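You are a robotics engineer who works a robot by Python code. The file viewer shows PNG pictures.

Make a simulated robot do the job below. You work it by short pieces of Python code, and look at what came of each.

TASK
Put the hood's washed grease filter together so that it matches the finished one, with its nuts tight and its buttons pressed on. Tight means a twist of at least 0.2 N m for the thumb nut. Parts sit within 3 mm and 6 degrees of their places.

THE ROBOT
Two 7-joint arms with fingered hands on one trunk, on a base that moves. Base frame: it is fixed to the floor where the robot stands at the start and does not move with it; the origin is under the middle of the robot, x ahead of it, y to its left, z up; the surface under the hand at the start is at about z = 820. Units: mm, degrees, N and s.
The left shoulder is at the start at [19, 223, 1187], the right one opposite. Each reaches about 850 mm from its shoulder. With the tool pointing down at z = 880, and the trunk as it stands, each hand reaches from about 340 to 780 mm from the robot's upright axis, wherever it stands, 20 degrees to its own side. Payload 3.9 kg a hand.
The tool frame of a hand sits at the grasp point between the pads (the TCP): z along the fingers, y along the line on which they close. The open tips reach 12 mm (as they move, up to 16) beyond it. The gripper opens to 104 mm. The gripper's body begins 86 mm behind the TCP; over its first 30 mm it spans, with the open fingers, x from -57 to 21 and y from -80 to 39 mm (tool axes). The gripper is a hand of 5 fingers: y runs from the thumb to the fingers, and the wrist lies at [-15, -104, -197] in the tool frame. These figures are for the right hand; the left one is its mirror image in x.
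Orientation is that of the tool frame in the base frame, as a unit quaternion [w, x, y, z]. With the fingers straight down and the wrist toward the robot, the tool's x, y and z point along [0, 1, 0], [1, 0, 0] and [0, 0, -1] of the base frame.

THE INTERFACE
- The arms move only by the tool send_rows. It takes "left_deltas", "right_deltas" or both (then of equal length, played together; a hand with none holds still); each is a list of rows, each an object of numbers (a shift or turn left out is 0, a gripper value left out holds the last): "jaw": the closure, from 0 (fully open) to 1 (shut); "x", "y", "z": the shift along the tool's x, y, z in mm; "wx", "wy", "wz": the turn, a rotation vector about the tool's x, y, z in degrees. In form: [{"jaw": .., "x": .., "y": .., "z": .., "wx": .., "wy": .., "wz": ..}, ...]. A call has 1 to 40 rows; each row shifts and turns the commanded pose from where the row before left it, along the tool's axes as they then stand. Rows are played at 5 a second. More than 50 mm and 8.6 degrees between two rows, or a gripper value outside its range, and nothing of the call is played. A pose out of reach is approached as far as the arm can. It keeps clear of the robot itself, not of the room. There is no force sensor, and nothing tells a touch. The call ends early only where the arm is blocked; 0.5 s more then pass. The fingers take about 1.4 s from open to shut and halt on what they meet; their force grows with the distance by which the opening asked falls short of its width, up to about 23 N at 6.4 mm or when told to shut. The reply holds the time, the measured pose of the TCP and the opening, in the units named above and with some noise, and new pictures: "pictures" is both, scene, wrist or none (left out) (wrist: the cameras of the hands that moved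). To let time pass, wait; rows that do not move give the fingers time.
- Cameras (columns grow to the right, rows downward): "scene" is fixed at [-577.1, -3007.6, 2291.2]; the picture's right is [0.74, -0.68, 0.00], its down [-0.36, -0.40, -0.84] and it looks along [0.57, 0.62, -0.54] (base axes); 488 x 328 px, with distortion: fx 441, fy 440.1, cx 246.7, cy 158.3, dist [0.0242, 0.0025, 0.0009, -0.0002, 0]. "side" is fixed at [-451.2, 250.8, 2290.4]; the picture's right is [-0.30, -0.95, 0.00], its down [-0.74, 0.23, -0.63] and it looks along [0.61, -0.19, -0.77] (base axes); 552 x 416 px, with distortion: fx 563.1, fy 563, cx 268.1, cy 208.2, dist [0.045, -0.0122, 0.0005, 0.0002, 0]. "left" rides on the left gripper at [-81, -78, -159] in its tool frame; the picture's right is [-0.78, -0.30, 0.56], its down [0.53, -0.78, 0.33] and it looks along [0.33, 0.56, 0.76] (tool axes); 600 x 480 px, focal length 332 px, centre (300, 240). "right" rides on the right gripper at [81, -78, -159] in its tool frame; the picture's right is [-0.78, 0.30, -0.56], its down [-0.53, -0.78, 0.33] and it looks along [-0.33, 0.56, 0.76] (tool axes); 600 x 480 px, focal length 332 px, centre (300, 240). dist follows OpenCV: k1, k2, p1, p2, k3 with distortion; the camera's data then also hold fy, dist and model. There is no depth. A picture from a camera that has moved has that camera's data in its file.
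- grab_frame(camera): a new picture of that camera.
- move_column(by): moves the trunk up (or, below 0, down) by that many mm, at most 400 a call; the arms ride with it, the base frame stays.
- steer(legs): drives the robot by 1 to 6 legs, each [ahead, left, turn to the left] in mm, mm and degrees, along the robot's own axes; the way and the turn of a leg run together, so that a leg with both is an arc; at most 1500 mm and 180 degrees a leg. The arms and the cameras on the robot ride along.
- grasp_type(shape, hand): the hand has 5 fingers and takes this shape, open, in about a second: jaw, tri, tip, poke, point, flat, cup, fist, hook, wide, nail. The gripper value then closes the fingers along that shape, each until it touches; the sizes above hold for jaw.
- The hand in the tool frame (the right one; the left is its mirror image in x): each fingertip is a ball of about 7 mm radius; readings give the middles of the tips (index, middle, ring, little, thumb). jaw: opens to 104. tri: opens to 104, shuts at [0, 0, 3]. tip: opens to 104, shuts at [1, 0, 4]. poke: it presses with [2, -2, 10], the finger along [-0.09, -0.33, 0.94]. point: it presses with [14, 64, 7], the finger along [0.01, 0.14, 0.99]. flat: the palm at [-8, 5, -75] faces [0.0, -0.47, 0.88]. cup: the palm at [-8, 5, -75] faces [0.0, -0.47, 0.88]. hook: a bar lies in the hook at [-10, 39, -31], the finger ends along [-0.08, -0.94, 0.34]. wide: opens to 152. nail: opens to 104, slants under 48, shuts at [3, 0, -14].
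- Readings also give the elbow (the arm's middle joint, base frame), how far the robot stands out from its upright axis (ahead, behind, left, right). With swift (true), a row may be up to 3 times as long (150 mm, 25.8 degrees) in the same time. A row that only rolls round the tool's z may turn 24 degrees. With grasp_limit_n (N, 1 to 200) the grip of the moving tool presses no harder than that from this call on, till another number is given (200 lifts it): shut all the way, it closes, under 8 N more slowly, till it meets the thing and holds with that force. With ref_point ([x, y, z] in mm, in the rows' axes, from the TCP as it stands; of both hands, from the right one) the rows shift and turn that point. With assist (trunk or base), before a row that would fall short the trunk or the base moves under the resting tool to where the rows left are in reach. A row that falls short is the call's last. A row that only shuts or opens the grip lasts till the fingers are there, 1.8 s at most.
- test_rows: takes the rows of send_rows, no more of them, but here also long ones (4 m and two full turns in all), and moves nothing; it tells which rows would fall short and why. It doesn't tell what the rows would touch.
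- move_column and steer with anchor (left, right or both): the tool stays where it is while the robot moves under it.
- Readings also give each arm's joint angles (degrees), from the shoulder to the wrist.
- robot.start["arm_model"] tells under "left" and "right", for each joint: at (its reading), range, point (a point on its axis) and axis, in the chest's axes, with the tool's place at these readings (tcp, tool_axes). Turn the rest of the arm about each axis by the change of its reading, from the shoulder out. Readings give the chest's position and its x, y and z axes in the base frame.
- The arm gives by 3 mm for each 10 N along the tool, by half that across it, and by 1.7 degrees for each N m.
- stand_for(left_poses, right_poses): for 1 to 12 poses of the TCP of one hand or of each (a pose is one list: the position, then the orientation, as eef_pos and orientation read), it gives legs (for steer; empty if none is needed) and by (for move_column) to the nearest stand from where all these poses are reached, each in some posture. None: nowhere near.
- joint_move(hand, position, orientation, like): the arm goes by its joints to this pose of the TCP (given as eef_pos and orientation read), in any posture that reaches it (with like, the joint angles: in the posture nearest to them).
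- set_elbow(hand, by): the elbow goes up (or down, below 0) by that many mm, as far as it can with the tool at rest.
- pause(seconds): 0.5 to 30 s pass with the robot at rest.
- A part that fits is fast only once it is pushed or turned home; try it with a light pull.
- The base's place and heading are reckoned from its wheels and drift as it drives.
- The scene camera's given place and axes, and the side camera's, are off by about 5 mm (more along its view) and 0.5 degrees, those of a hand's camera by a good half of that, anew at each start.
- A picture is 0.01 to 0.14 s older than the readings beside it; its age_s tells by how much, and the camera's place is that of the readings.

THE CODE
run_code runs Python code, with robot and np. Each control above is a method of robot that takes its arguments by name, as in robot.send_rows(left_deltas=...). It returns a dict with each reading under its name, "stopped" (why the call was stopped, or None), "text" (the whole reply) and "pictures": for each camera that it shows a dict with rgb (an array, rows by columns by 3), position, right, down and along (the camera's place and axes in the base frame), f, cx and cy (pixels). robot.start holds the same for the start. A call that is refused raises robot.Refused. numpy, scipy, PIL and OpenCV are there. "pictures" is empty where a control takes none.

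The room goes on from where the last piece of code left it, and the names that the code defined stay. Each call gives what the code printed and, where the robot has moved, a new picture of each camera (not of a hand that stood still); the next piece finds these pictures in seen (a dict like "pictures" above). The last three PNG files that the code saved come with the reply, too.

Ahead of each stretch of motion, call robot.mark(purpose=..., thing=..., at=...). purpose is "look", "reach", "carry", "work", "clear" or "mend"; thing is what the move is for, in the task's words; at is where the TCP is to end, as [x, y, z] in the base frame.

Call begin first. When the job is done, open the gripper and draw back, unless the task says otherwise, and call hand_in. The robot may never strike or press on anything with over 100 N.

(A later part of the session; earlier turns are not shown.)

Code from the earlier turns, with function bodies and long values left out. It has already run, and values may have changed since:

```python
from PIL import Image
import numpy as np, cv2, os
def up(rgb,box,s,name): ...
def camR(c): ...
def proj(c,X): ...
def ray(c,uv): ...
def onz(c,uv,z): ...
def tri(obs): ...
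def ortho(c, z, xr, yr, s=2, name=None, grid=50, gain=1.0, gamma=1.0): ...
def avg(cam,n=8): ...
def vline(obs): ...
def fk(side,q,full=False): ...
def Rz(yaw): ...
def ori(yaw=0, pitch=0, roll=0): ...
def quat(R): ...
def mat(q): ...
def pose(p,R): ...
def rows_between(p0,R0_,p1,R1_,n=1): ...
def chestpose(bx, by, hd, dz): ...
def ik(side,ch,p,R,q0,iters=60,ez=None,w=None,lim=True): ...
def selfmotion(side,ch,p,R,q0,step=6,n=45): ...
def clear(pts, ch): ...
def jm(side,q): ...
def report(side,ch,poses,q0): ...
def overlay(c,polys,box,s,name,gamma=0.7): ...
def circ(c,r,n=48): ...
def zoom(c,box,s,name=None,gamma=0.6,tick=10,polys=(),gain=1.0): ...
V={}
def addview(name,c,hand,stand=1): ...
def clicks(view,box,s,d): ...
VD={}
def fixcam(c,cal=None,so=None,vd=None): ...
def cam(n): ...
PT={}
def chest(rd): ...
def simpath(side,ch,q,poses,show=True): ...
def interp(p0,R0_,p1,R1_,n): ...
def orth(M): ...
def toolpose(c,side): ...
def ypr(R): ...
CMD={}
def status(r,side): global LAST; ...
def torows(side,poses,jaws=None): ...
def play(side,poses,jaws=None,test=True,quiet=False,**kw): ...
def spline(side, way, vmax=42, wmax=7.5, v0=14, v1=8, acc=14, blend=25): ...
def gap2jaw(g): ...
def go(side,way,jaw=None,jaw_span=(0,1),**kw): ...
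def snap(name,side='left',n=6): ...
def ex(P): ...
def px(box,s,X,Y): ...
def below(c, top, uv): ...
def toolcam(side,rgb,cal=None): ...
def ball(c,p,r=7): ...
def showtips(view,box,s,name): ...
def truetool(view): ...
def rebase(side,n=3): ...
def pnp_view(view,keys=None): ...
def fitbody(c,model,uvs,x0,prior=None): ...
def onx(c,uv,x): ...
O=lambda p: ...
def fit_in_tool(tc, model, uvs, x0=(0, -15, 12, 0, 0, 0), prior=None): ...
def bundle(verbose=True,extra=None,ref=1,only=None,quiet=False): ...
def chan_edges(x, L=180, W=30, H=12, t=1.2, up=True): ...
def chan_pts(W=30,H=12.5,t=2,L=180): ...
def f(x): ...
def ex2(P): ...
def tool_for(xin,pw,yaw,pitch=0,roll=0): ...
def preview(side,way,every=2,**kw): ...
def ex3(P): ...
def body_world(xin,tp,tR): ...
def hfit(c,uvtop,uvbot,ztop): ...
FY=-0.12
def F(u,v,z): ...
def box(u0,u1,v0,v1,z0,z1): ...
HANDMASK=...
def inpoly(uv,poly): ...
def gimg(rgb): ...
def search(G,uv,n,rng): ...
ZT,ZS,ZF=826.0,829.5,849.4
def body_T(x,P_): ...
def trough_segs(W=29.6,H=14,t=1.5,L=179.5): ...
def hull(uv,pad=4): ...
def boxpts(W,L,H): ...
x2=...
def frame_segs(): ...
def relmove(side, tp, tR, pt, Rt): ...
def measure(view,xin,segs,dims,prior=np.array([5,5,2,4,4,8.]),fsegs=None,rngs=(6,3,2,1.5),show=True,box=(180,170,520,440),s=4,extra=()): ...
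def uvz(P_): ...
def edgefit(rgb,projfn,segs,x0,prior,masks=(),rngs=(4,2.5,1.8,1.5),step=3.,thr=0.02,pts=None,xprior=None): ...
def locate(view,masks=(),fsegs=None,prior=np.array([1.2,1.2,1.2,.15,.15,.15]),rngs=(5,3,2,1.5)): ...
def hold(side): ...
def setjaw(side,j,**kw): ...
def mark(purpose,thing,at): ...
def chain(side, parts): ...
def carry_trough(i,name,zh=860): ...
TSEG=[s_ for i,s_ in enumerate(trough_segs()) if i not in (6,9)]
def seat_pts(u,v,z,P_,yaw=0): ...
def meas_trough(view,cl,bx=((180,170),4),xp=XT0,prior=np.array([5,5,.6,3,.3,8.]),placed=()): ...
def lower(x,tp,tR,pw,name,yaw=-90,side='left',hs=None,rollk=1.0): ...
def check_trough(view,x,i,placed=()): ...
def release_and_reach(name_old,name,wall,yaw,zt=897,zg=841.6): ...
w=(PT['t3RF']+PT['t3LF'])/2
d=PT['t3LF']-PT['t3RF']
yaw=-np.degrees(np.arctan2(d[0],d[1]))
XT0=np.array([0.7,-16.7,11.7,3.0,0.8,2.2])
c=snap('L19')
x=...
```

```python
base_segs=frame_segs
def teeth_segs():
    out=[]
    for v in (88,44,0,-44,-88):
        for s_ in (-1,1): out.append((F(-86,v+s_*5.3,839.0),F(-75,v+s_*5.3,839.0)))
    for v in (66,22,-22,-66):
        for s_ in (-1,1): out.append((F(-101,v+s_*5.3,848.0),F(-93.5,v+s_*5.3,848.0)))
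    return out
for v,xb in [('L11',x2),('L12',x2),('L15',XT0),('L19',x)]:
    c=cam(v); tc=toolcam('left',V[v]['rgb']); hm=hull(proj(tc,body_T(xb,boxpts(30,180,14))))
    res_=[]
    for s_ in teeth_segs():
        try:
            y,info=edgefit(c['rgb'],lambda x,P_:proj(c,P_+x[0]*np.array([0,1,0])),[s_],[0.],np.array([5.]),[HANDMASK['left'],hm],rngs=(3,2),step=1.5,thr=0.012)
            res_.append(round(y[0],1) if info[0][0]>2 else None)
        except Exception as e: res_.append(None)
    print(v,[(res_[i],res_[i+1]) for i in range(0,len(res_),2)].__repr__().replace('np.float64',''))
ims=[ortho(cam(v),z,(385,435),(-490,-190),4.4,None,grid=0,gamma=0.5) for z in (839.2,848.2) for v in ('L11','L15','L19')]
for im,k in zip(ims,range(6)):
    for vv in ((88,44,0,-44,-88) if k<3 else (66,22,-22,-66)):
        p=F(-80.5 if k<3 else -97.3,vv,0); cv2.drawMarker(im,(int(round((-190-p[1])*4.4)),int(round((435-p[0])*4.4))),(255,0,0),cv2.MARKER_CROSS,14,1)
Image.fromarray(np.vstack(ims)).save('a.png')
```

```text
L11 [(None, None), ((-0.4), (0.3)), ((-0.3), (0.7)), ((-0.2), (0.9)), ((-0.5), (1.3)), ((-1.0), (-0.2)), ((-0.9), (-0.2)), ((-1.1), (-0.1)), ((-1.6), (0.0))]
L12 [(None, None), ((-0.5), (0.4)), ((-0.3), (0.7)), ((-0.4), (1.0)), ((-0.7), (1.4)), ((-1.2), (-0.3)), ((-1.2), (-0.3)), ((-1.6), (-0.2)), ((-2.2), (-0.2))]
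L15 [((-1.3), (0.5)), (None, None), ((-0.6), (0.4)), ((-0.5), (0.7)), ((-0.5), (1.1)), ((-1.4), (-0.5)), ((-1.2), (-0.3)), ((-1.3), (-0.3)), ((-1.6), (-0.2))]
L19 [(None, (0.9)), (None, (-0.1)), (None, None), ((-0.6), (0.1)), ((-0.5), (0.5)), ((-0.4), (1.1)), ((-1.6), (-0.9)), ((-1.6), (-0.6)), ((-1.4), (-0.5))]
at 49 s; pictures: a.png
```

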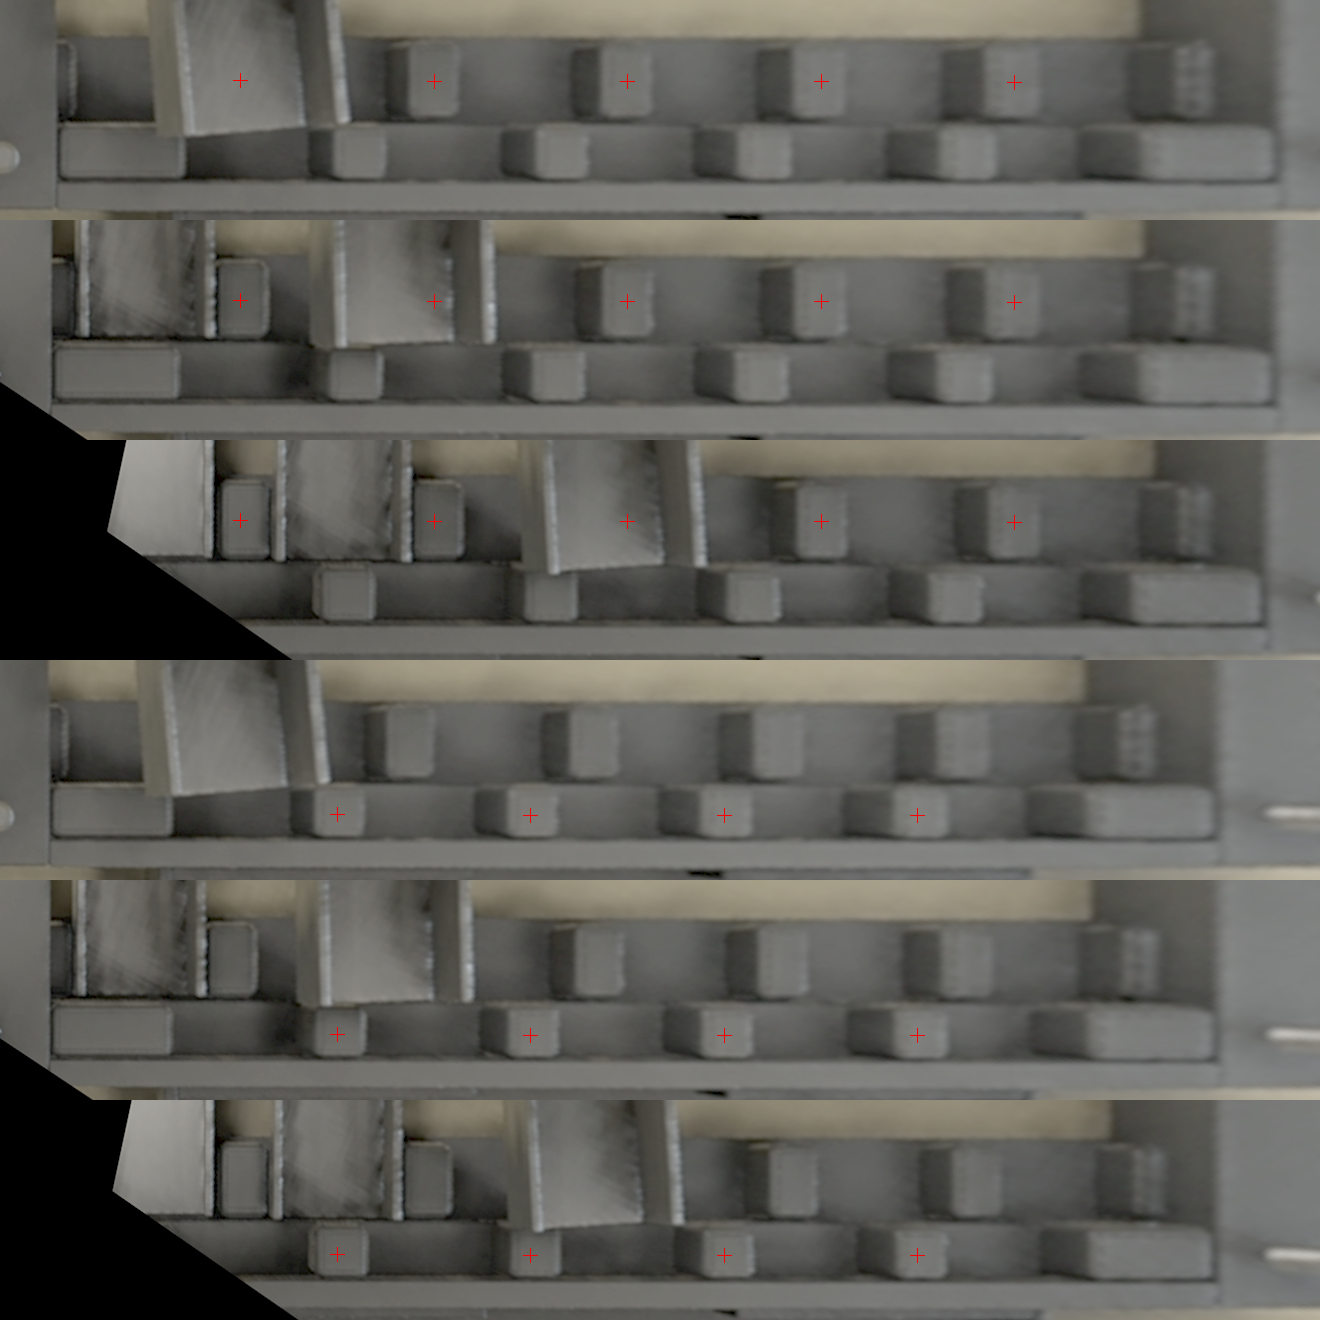

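```python
def teeth_segs():
    out=[]
    for v in (88,44,0,-44,-88):
        for o in (-5.9,5.8): out.append((F(-86,v+o,839.0),F(-75,v+o,839.0)))
    for v in (66,22,-22,-66):
        for o in (-6.55,5.05): out.append((F(-101,v+o,848.0),F(-93.5,v+o,848.0)))
    return out
def frame_segs(): return base_segs()+teeth_segs()
def locate(view,masks=(),fsegs=None,prior=np.array([1.0,1.0,1.0,.12,.12,.12]),rngs=(5,3,2,1.5),verbose=False):
    side=V[view]['hand']; fs=(fsegs or frame_segs)(); xp=np.array([0,0,0,-0.22,-0.04,-0.1]) if side=='left' else np.zeros(6)
    vd,info=edgefit(V[view]['rgb'],lambda x,P_:proj(fixcam(V[view],vd=x),P_),fs,xp,prior,[HANDMASK[side]]+list(masks),rngs=rngs,step=2.5); VD[view]=vd
    tp,tR=truetool(view); e=[b for a,b in info if b is not None]
    print('cam',vd.round(2),info if verbose else ('edges',len(e),'rms',np.sqrt(np.mean(np.square(e))).round(2)),'\n tool',tp.round(1),ypr(tR).round(2),'cmd-true',(CMD[side][0]-tp).round(1)); return tp,tR
SLOTV=[v-0.6 for v in (110,66,22,-22,-66,-110)]; UT=0.6
x,tp,tR=meas_trough('L19',dict(LNo=(112,945),LFo=(93,766),LFf=(146,779),RFo=(1053,158),RFf=(1085,210),RNo=(1196,338),RNb=(1216,380)),placed=[0,1]); os.remove('a.png')
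def align(x,tp,tR,pw,name,yaw=-89.85,side='left',n=3):
    pt,Rt=tool_for(x,pw,yaw+FY); tgt=relmove(side,tp,tR,pt,Rt); mark('carry',name,pt)
    return play(side,interp(*CMD[side],*tgt,n))
r=align(x,tp,tR,F(UT,SLOTV[2],850.5),'third lower baffle channel')
snap('L20')
def remeas(view,x,placed=(),segs=None,dims=(30,180,14),masks=None):
    tc=toolcam('left',V[view]['rgb'])
    x2,info=edgefit(tc['rgb'],lambda x,P_:proj(tc,body_T(x,P_)),segs or TSEG,x,np.array([2,2,.1,.5,.05,3.]),[HANDMASK['left']],step=2,rngs=(3,2,1.5)); print('in-hand change',(x2-x).round(2))
    ms=[hull(proj(tc,body_T(x2,boxpts(*dims))))]+(masks if masks is not None else [hull(proj(cam(view),seat_pts(0.4,SLOTV[i],ZS,boxpts(30,180,14))),3) for i in placed])
    tp,tR=locate(view,ms); pw,a=body_world(x2,tp,tR); print('body',uvz(pw),a.round(2)); return x2,tp,tR
x2,tp,tR=remeas('L20',x,[0,1])
zoom(cam('L20'),(380,170,520,320),7,'a.png',gamma=0.5)
```

```text
in hand [ -0.56 -16.81  12.46   1.95   0.77  -1.24] [(30, -0.14), (27, -0.11), (77, -0.27), (54, 0.08), (36, 0.69), (9, 0.16), (2, -1.05), (4, -0.11), [1.1, 0.6, -0.0, -0.3, 0.6, 0.1, 1.0, 0.5, -0.2, -0.5, 0.6, 0.5, -0.3, -0.6]]
cam [-0.31  1.28 -0.72 -0.37 -0.14  0.06] ('edges', 20, 'rms', np.float64(0.24)) 
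 tool [ 498.1 -328.3  868.5] [-87.92  -2.85  -0.96] cmd-true [-0.5  1.5  1.1]
body [-4.0000e-01  2.0570e+01  8.5518e+02] [-86.7   -0.88  -0.23]
near end gap line [[-90.87, 29.99, 855.32], [-89.1, 0.45, 855.78]]
t 50.8 stop None | cmd [ 497.6 -326.2  864.6] [-91.2  -2.1  -0.6] | cam-tcp [ 497.7 -326.5  865.3] [-91.15  -2.22  -0.39] | read [498.1, -326.6, 864.5] gap 0.0
   q [43.3, 12.4, -30.5, 82.0, 56.3, -82.0, -38.0] elbow [325.3, -2.1, 957.5] chest z 1188.2 tips [[-9.2, 4.2, 3.6], [7.7, 4.0, 3.3], [25.2, -4.7, -66.3], [36.9, -7.1, -71.3], [0.4, -7.6, 1.8]]
   !! left joints allow a turn about the tool's z of [80.0, -120.0]
in-hand change [ 0.08 -0.01  0.03 -0.04 -0.   -0.  ]
cam [-0.15  1.06  0.19 -0.35 -0.2   0.09] ('edges', 20, 'rms', np.float64(0.31)) 
 tool [ 497.3 -326.7  864.7] [-91.34  -2.42  -0.69] cmd-true [ 0.3  0.5 -0.1]
body [-6.0000e-02  2.2330e+01  8.5152e+02] [-9.011e+01 -4.900e-01  4.000e-02]
at 51 s; pictures: scene, left, side, a.png
```

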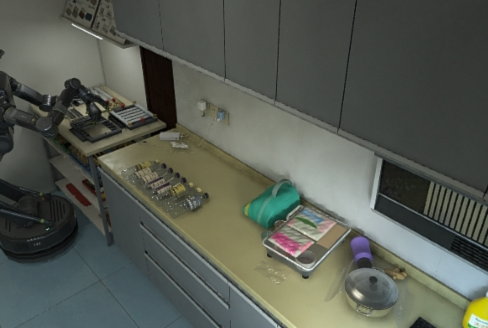

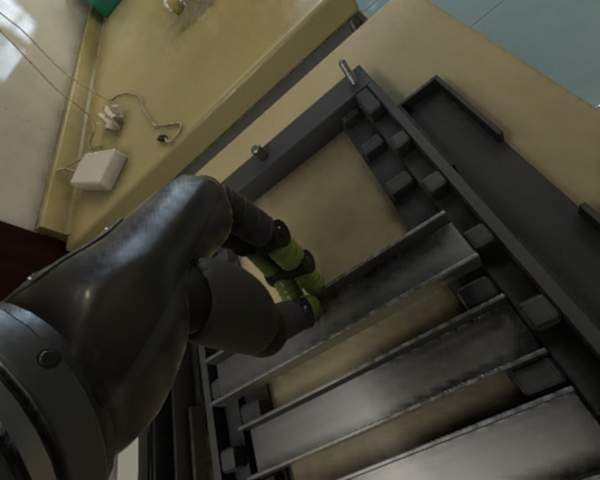

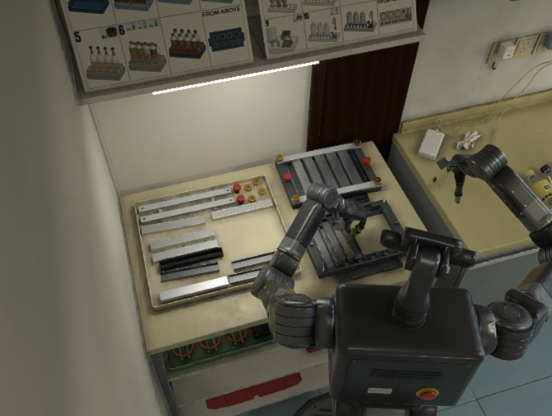

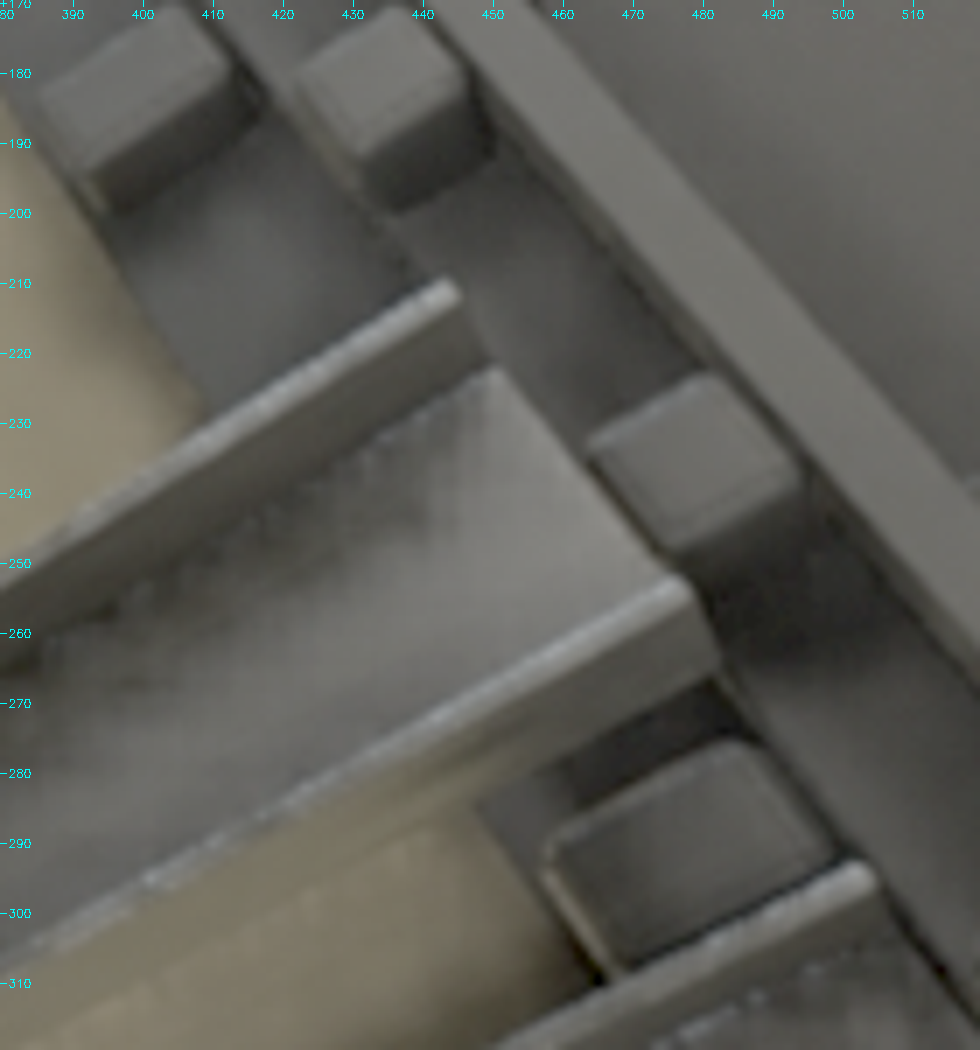

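```python
def lower2(x,tp,tR,pw,name,yaw=-89.85,side='left',mean=(0.6,0.2,-0.2),k=0.5,hs=(0.8,0.55,0.3,0.1,0)):
    pt,Rt=tool_for(x,pw,yaw+FY); p,R=relmove(side,tp,tR,pt,Rt)
    p=p+k*(np.array(mean)-(CMD[side][0]-tp)); mark('carry',name,pt); h0=CMD[side][0][2]-p[2]
    return play(side,[(p+[0,0,h*h0],R) for h in hs])
r=lower2(x2,tp,tR,F(UT,SLOTV[2],ZS+0.2),'third lower baffle channel')
snap('L21'); check_trough('L21',x2,2,[0,1])
```

```text
t 51.9 stop None | cmd [ 498.5 -327.4  842.6] [-91.   -1.6  -0.7] | cam-tcp [ 500.3 -327.1  844.4] [-91.18  -1.61  -0.43] | read [497.6, -328.1, 844.7] gap 0.0
   q [42.5, 12.0, -31.3, 79.7, 55.6, -80.1, -39.6] elbow [316.2, -5.3, 952.9] chest z 1188.3 tips [[-9.0, 4.7, 2.4], [5.7, 3.7, 3.8], [25.2, -4.7, -66.3], [36.9, -7.1, -71.3], [-1.2, -7.0, 2.7]]
   !! left joints allow a turn about the tool's z of [70.0, -110.0]
cam [ 0.49 -0.89 -1.3  -0.31 -0.19  0.09] ('edges', 20, 'rms', np.float64(0.23)) 
 tool [ 498.  -327.5  845.3] [-91.35  -1.78  -0.71] cmd-true [ 0.5  0.2 -2.7]
body if unmoved in hand [5.7000e-01 2.1590e+01 8.3231e+02] [-9.012e+01  1.400e-01  3.000e-02]
at 52 s; pictures: scene, left, side, a.png
```

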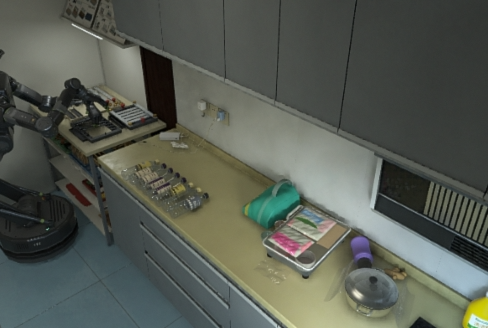

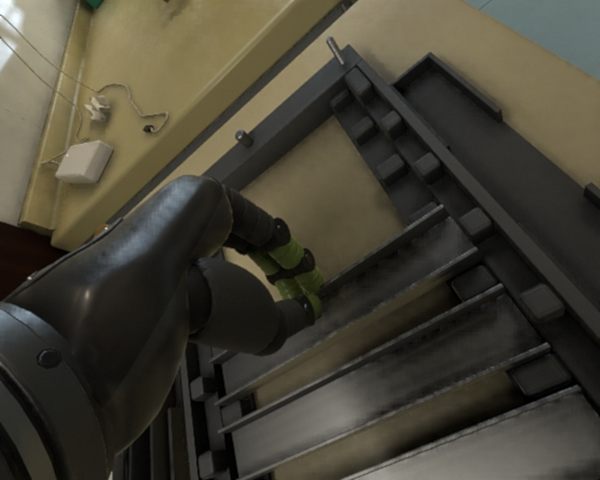

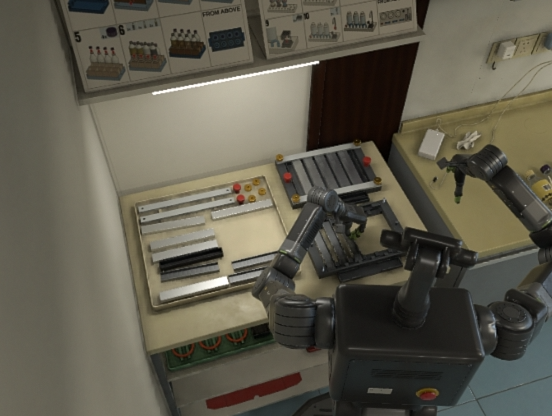

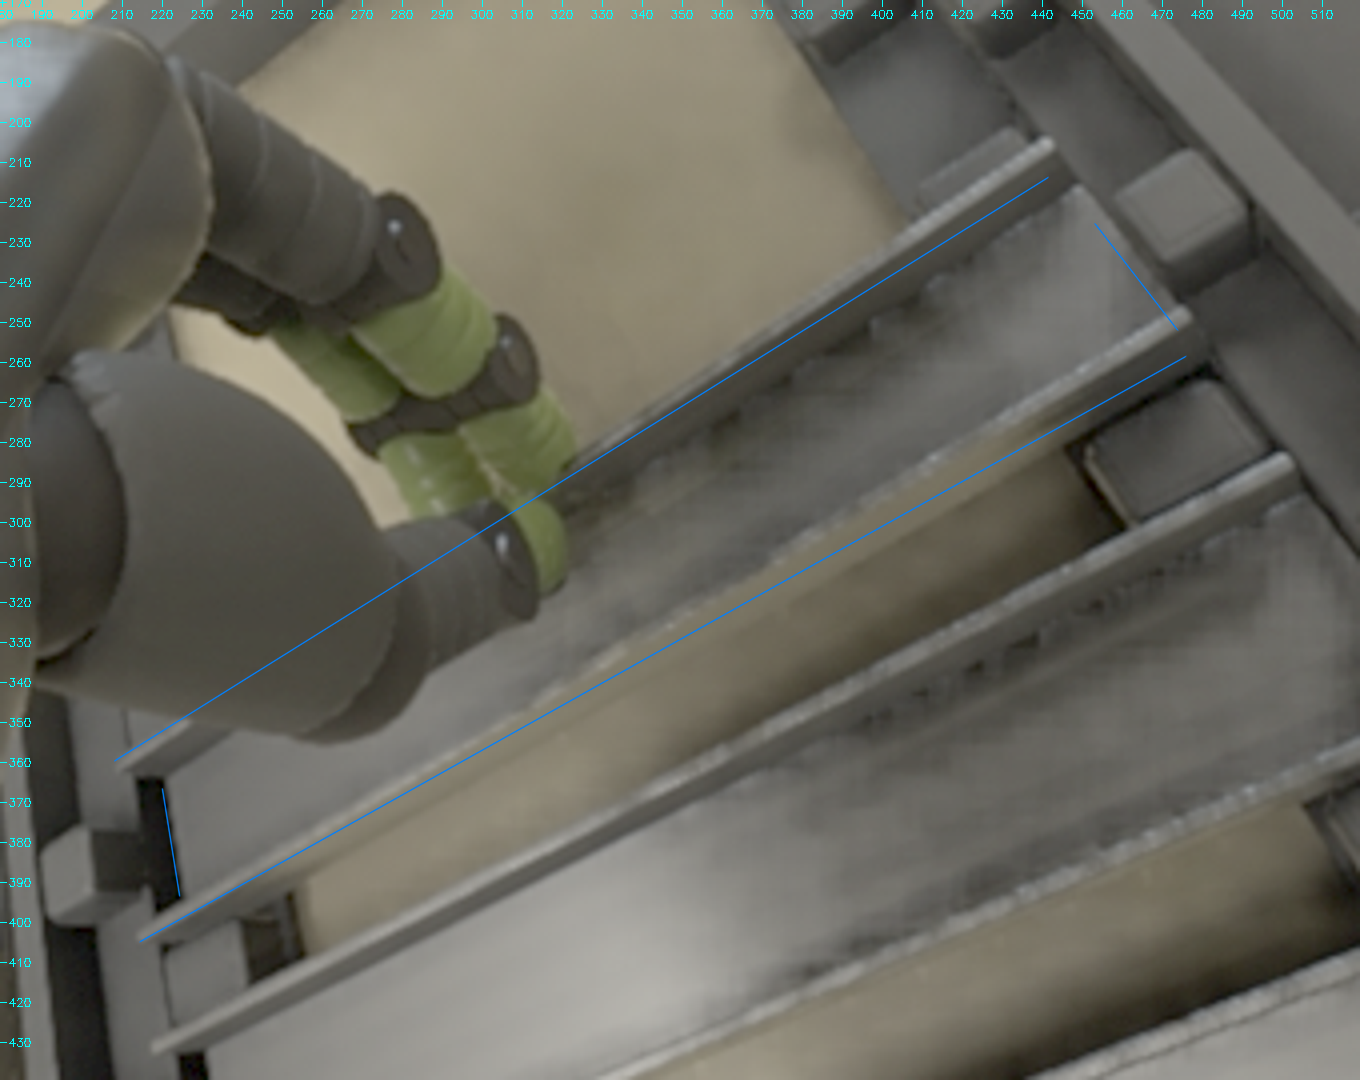

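```python
p,R=hold('left'); mark('mend','third lower baffle channel',p+[1.4,0.3,0])
r=play('left',[(p+[0,0,2.2],R),(p+[1.4,0.3,2.2],R),(p+[1.4,0.3,0.8],R),(p+[1.4,0.3,-0.4],R)])
snap('L22'); check_trough('L22',x2,2,[0,1])
```

```text
t 53.2 stop None | cmd [ 499.9 -327.1  842.2] [-91.   -1.6  -0.7] | cam-tcp [ 498.6 -325.4  841.9] [-91.14  -1.41  -0.48] | read [500.6, -325.7, 841.5] gap 0.0
   q [42.4, 12.1, -31.3, 79.3, 55.7, -79.9, -40.0] elbow [316.2, -5.3, 952.9] chest z 1188.2 tips [[-9.0, 4.7, 2.4], [7.9, 3.7, 3.1], [25.2, -4.7, -66.3], [36.9, -7.1, -71.3], [-1.2, -7.0, 2.7]]
   !! left joints allow a turn about the tool's z of [70.0, -110.0]
cam [-1.55  0.7   0.04 -0.41 -0.2   0.11] ('edges', 20, 'rms', np.float64(0.22)) 
 tool [ 499.  -326.3  842.4] [-91.35  -1.66  -0.82] cmd-true [ 0.9 -0.8 -0.2]
body if unmoved in hand [  1.55  22.87 829.4 ] [-9.012e+01  2.600e-01 -7.000e-02]
at 53 s; pictures: scene, left, side, a.png
```

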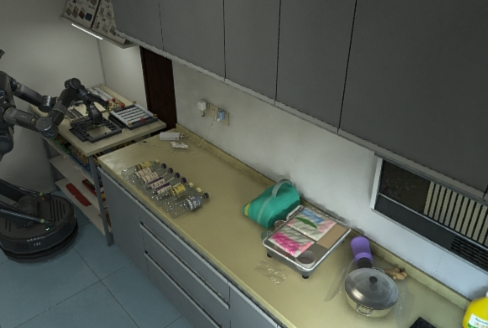

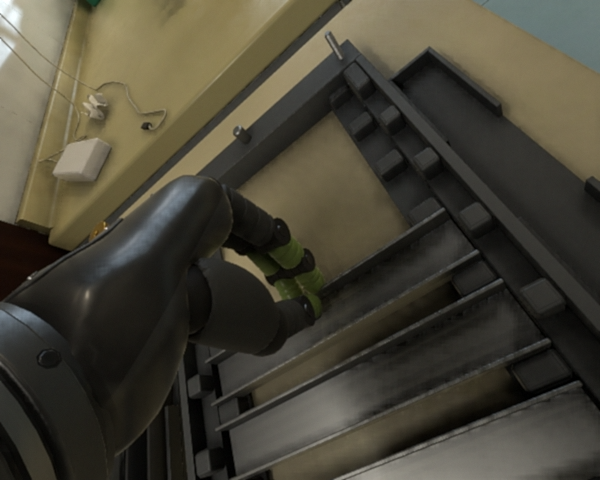

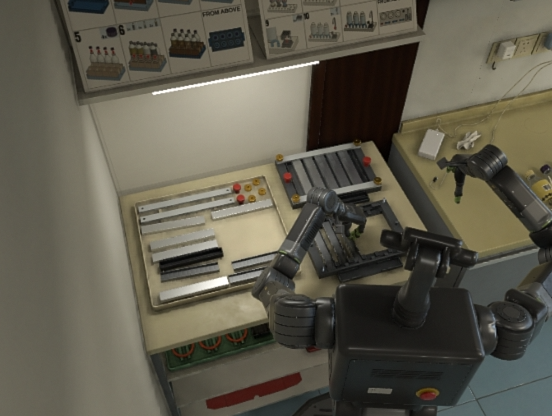

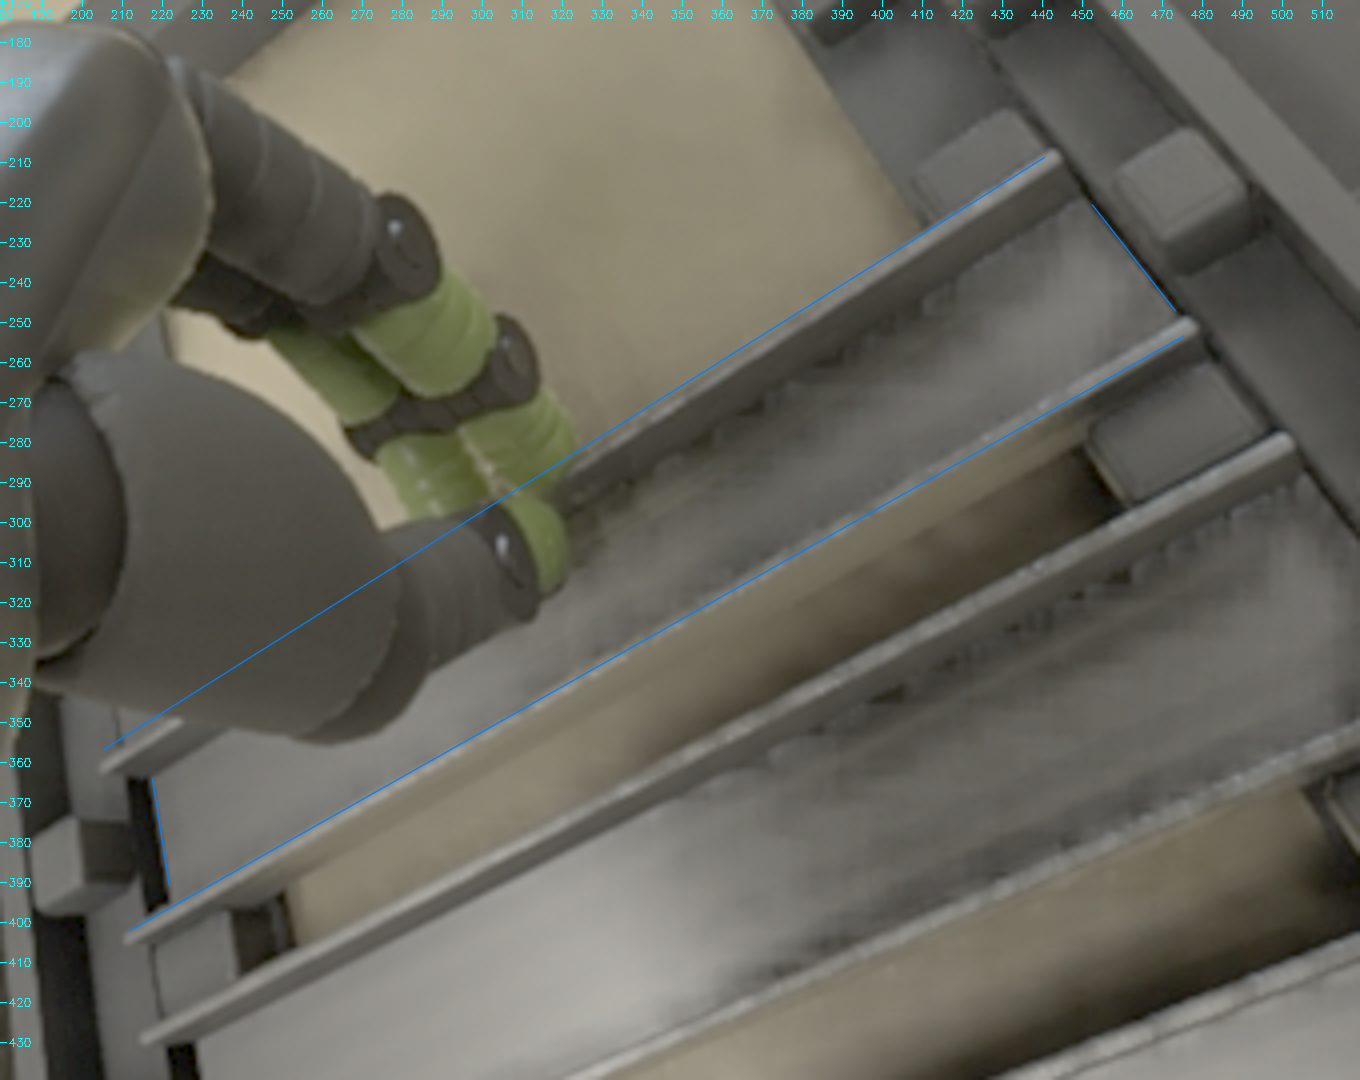

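```python
UT=1.4
clicks('L18',(170,120),3.1,dict(t3RF=(851,285),t3LF=(108,743),t2RF=(1037,535),t2RN=(1195,745),hN=(164,69)))
pnp_view('L18'); c=cam('L18'); b=((170,120),3.1)
t2R=onz(c,px(*b,1037,535),842); t2L=onz(c,px(*b,133,983),842); t1R=onz(c,px(*b,1132,979),842); t1m=onz(c,px(*b,716,1110),842); print(t2R,t2L,t1R,t1m)
w=(t2R+t2L)/2; d=t2L-t2R; yaw=-np.degrees(np.arctan2(d[0],d[1])); print(w,yaw)
r=release_and_reach('third lower baffle channel','fourth lower baffle channel',[w[0]-0.9,w[1]],yaw)
c=snap('L23'); zoom(c,(170,120,600,480),3.1,'a.png',gamma=0.7)
```

```text
L18 vd [ 1.82  1.06  0.61 -0.01  0.05 -0.05] rms 0.6
[ 514.96901155 -111.04401556  842.        ] [518.33332984  69.08373414 842.        ] [466.89837381 -89.88511744 842.        ] [468.82548319 -35.6476904  842.        ]
[516.65117069 -20.98014071 842.        ] -1.070011861451299
t 59.7 stop None | cmd [517.8 -21.  841.6] [-1.1 -3.   0. ] | cam-tcp [515.4 -22.4 842.3] [-1.21 -3.18  0.13] | read [516.2, -21.0, 842.3] gap 12.8
   q [5.4, 28.0, -1.0, 120.5, 10.6, -85.4, 30.1] elbow [175.6, 151.5, 901.9] chest z 1187.9 tips [[-8.8, 12.2, 4.3], [7.9, 12.2, 4.2], [24.9, -7.5, -55.2], [36.1, -9.4, -62.1], [-0.6, -13.8, 2.9]]
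   !! left joints allow a turn about the tool's z of [230.0, -100.0]
at 60 s; pictures: scene, left, side, a.png
```

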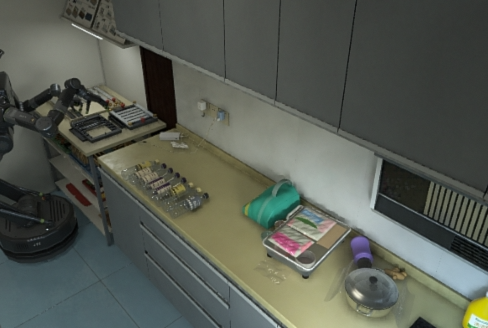

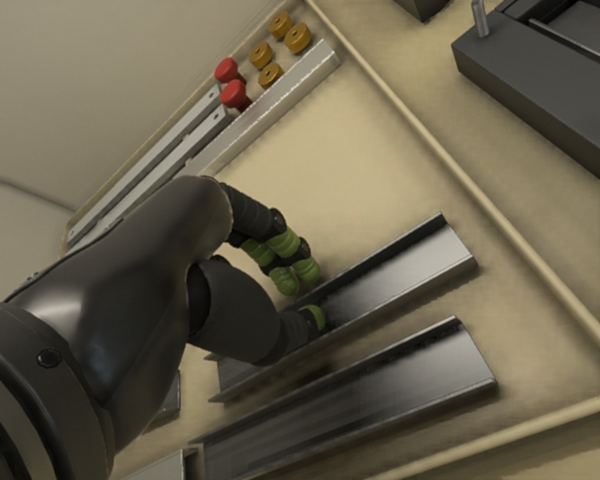

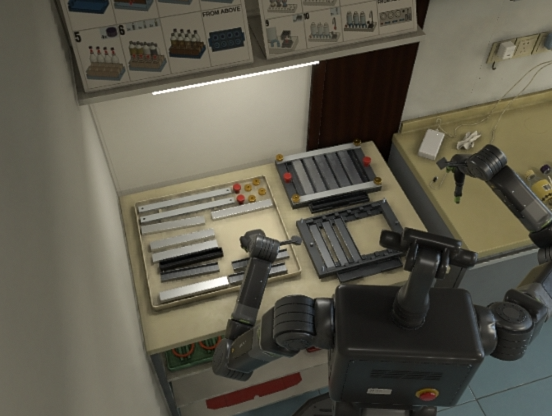

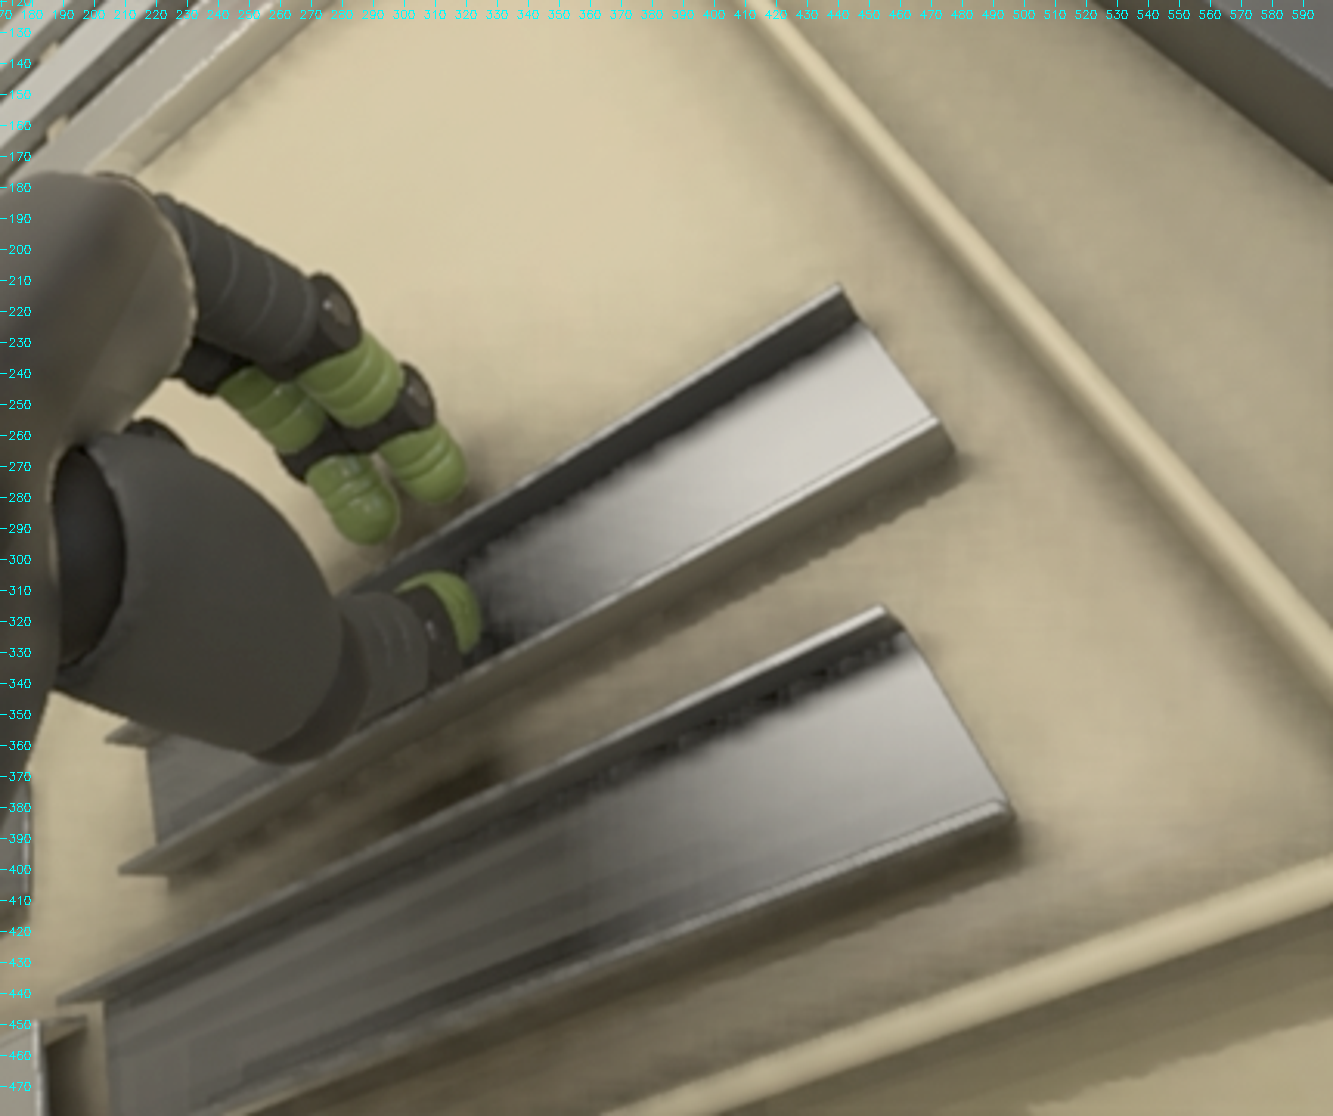

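```python
XT0=np.array([1.5,-16.7,12,2.5,0.8,0.8])
def carry_trough(i,name,zh=860):
    p,R=hold('left'); pt,Rt=tool_for(XT0,F(UT,SLOTV[i],zh),-89.85+FY); pt=pt+[0.6,0.2,-0.2]
    mark('reach',name,p); r=setjaw('left',1.0,grasp_limit_n=15)
    mark('carry',name,pt)
    way=[(np.r_[p[:2],905],R),(np.r_[pt[:2],905],Rt),(pt,Rt)]
    return go('left',way,v0=6,acc=10,v1=6,blend=25)
r=carry_trough(3,'fourth lower baffle channel',zh=856)
c=snap('L24'); zoom(c,(180,170,520,440),4,'a.png',gamma=0.5)
```

```text
t 60.9 stop None | cmd [517.8 -21.  841.6] [-1.1 -3.   0. ] | cam-tcp [515.9 -22.2 841.8] [-1.34 -3.09  0.06] | read [518.0, -20.5, 842.0] gap 0.1
   q [5.3, 27.9, -0.9, 120.3, 10.7, -85.2, 30.0] elbow [175.6, 151.5, 901.9] chest z 1187.8 tips [[-8.2, 5.3, 3.8], [9.2, 6.8, 3.2], [25.3, -6.3, -58.2], [36.0, -7.5, -63.7], [-0.6, -5.9, 1.7]]
   !! left joints allow a turn about the tool's z of [230.0, -100.0]
t 65.7 stop None | cmd [ 498.  -371.3  868.5] [-89.2  -2.5  -0.8] | cam-tcp [ 495.1 -372.3  867. ] [-89.05  -2.42  -0.88] | read [497.3, -371.7, 868.9] gap 0.1
   q [49.0, 10.4, -39.2, 76.5, 57.7, -75.4, -31.8] elbow [335.9, -18.9, 978.7] chest z 1187.6 tips [[-9.2, 5.2, 4.5], [9.2, 6.8, 3.2], [25.6, -4.8, -65.8], [36.1, -5.5, -70.8], [1.1, -6.0, 1.9]]
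   !! left joints allow a turn about the tool's z of [60.0, -120.0]
at 66 s; pictures: scene, left, side, a.png
```

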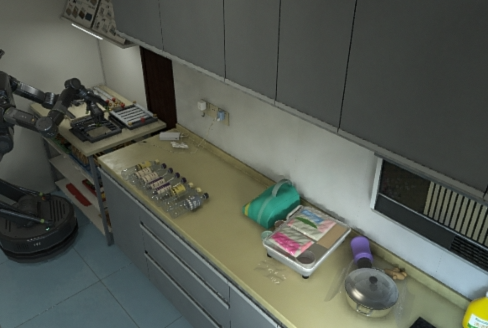

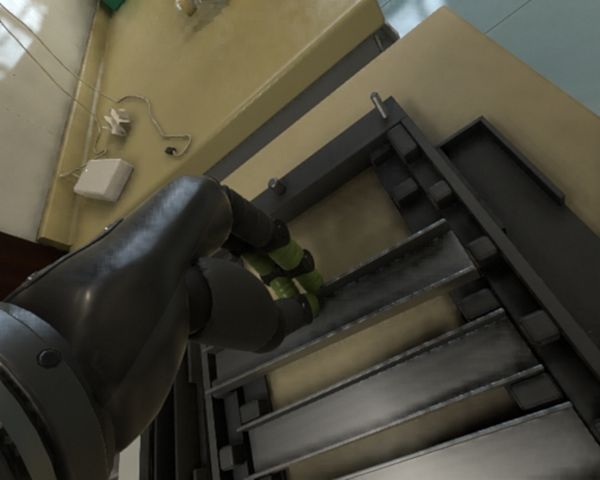

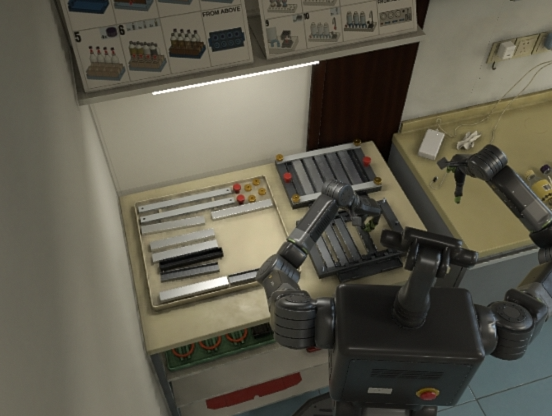

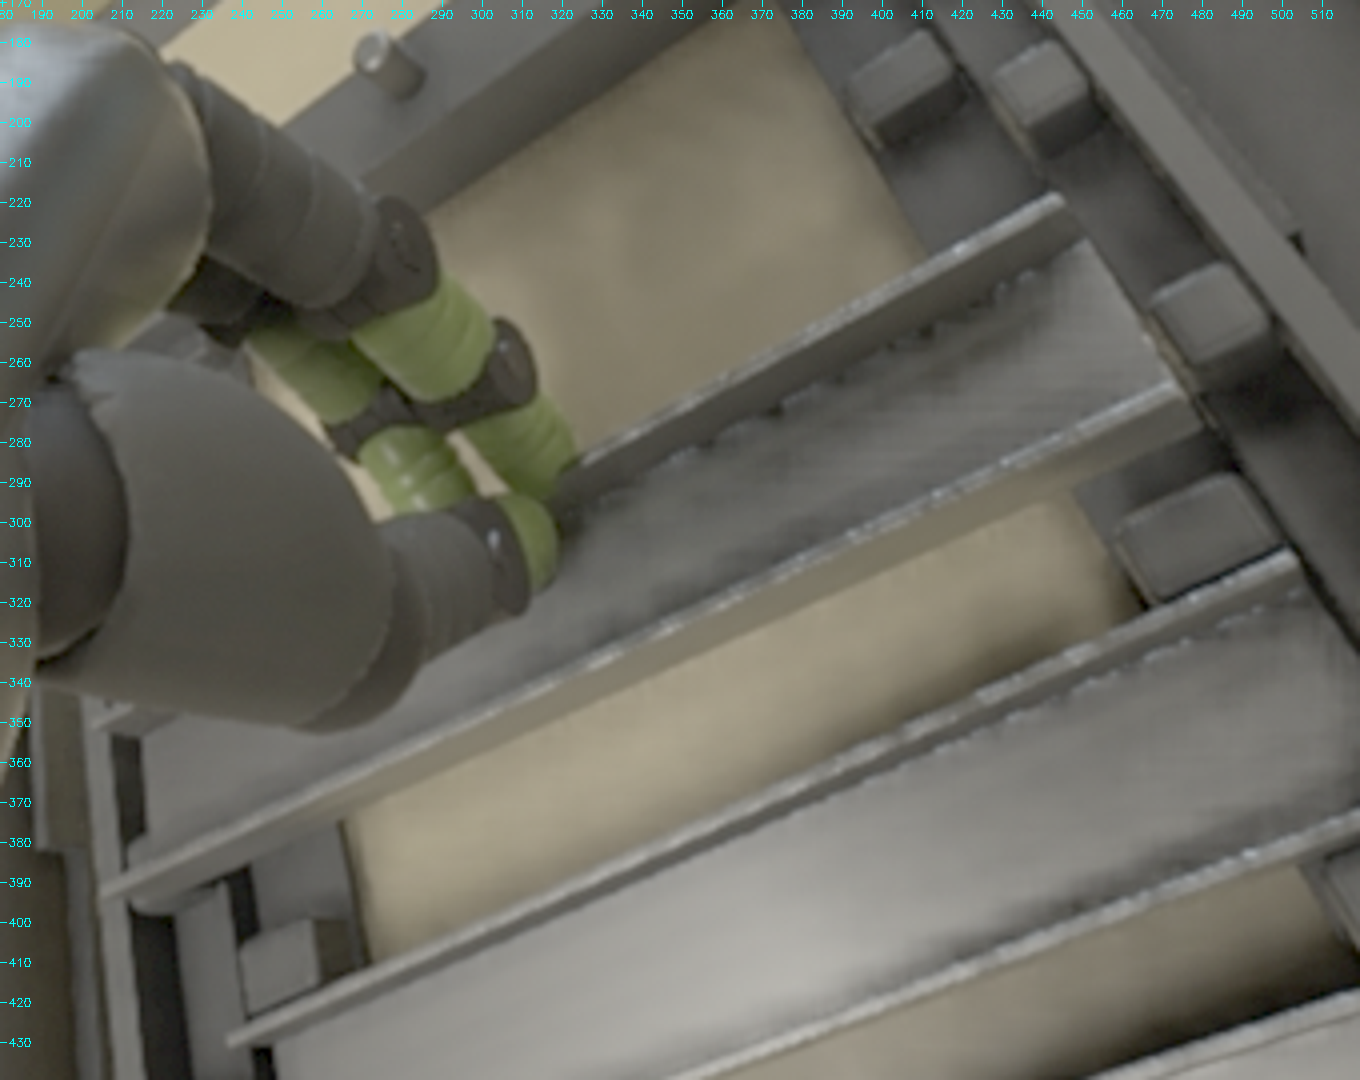

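```python
x,tp,tR=meas_trough('L24',dict(LNo=(99,898),LFo=(97,722),LFf=(139,738),RFo=(1056,190),RFf=(1086,238),RNo=(1183,394),RNb=(1204,430)),placed=[0,1,2],xp=XT0)
r=align(x,tp,tR,F(UT,SLOTV[3],850.5),'fourth lower baffle channel')
snap('L25'); x2,tp,tR=remeas('L25',x,[0,1,2])
zoom(cam('L25'),(380,170,520,320),6,'b.png',gamma=0.5)
```

```text
in hand [  2.47 -15.    12.33   1.51  -0.6    3.31] [(28, -1.0), (28, -0.05), (72, -0.17), (51, 0.01), (32, 0.63), (9, 0.26), (5, -0.27), (2, 0.73), [0.3, 0.4, -2.5, -0.2, 0.7, -0.5, 0.8, 0.9, 0.4, 0.5, 0.4, -0.2, 0.1, -0.9]]
cam [-1.41  1.17 -0.65 -0.32 -0.07  0.04] ('edges', 16, 'rms', np.float64(0.29)) 
 tool [ 496.  -372.2  868. ] [-89.22  -2.64  -1.03] cmd-true [2.  1.  0.6]
body [  0.97 -25.1  854.9 ] [-92.56  -1.2   -1.52]
near end gap line [[-88.04, -6.44, 856.97], [-89.3, -36.01, 857.59]]
t 67.2 stop None | cmd [ 498.7 -369.1  863.8] [-86.6  -1.4   0.8] | cam-tcp [ 498.5 -369.   864.2] [-86.71  -1.06   1.18] | read [498.1, -368.8, 864.1] gap 0.1
   q [48.3, 11.0, -40.2, 78.7, 54.1, -74.9, -28.5] elbow [336.9, -19.0, 976.2] chest z 1187.6 tips [[-9.2, 5.2, 4.5], [9.2, 6.8, 3.2], [25.6, -4.8, -65.8], [36.1, -5.5, -70.8], [1.1, -6.0, 1.9]]
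   !! left joints allow a turn about the tool's z of [70.0, -120.0]
in-hand change [-0.21 -0.02  0.02 -0.06 -0.01  0.  ]
cam [ 0.01  0.97 -0.67 -0.38 -0.19  0.15] ('edges', 16, 'rms', np.float64(0.27)) 
 tool [ 497.6 -368.9  864.2] [-86.87  -1.29   0.84] cmd-true [ 1.1 -0.3 -0.4]
body [  2.23 -21.31 851.5 ] [-90.17   0.19   0.27]
at 67 s; pictures: scene, left, side, a.png, b.png
```

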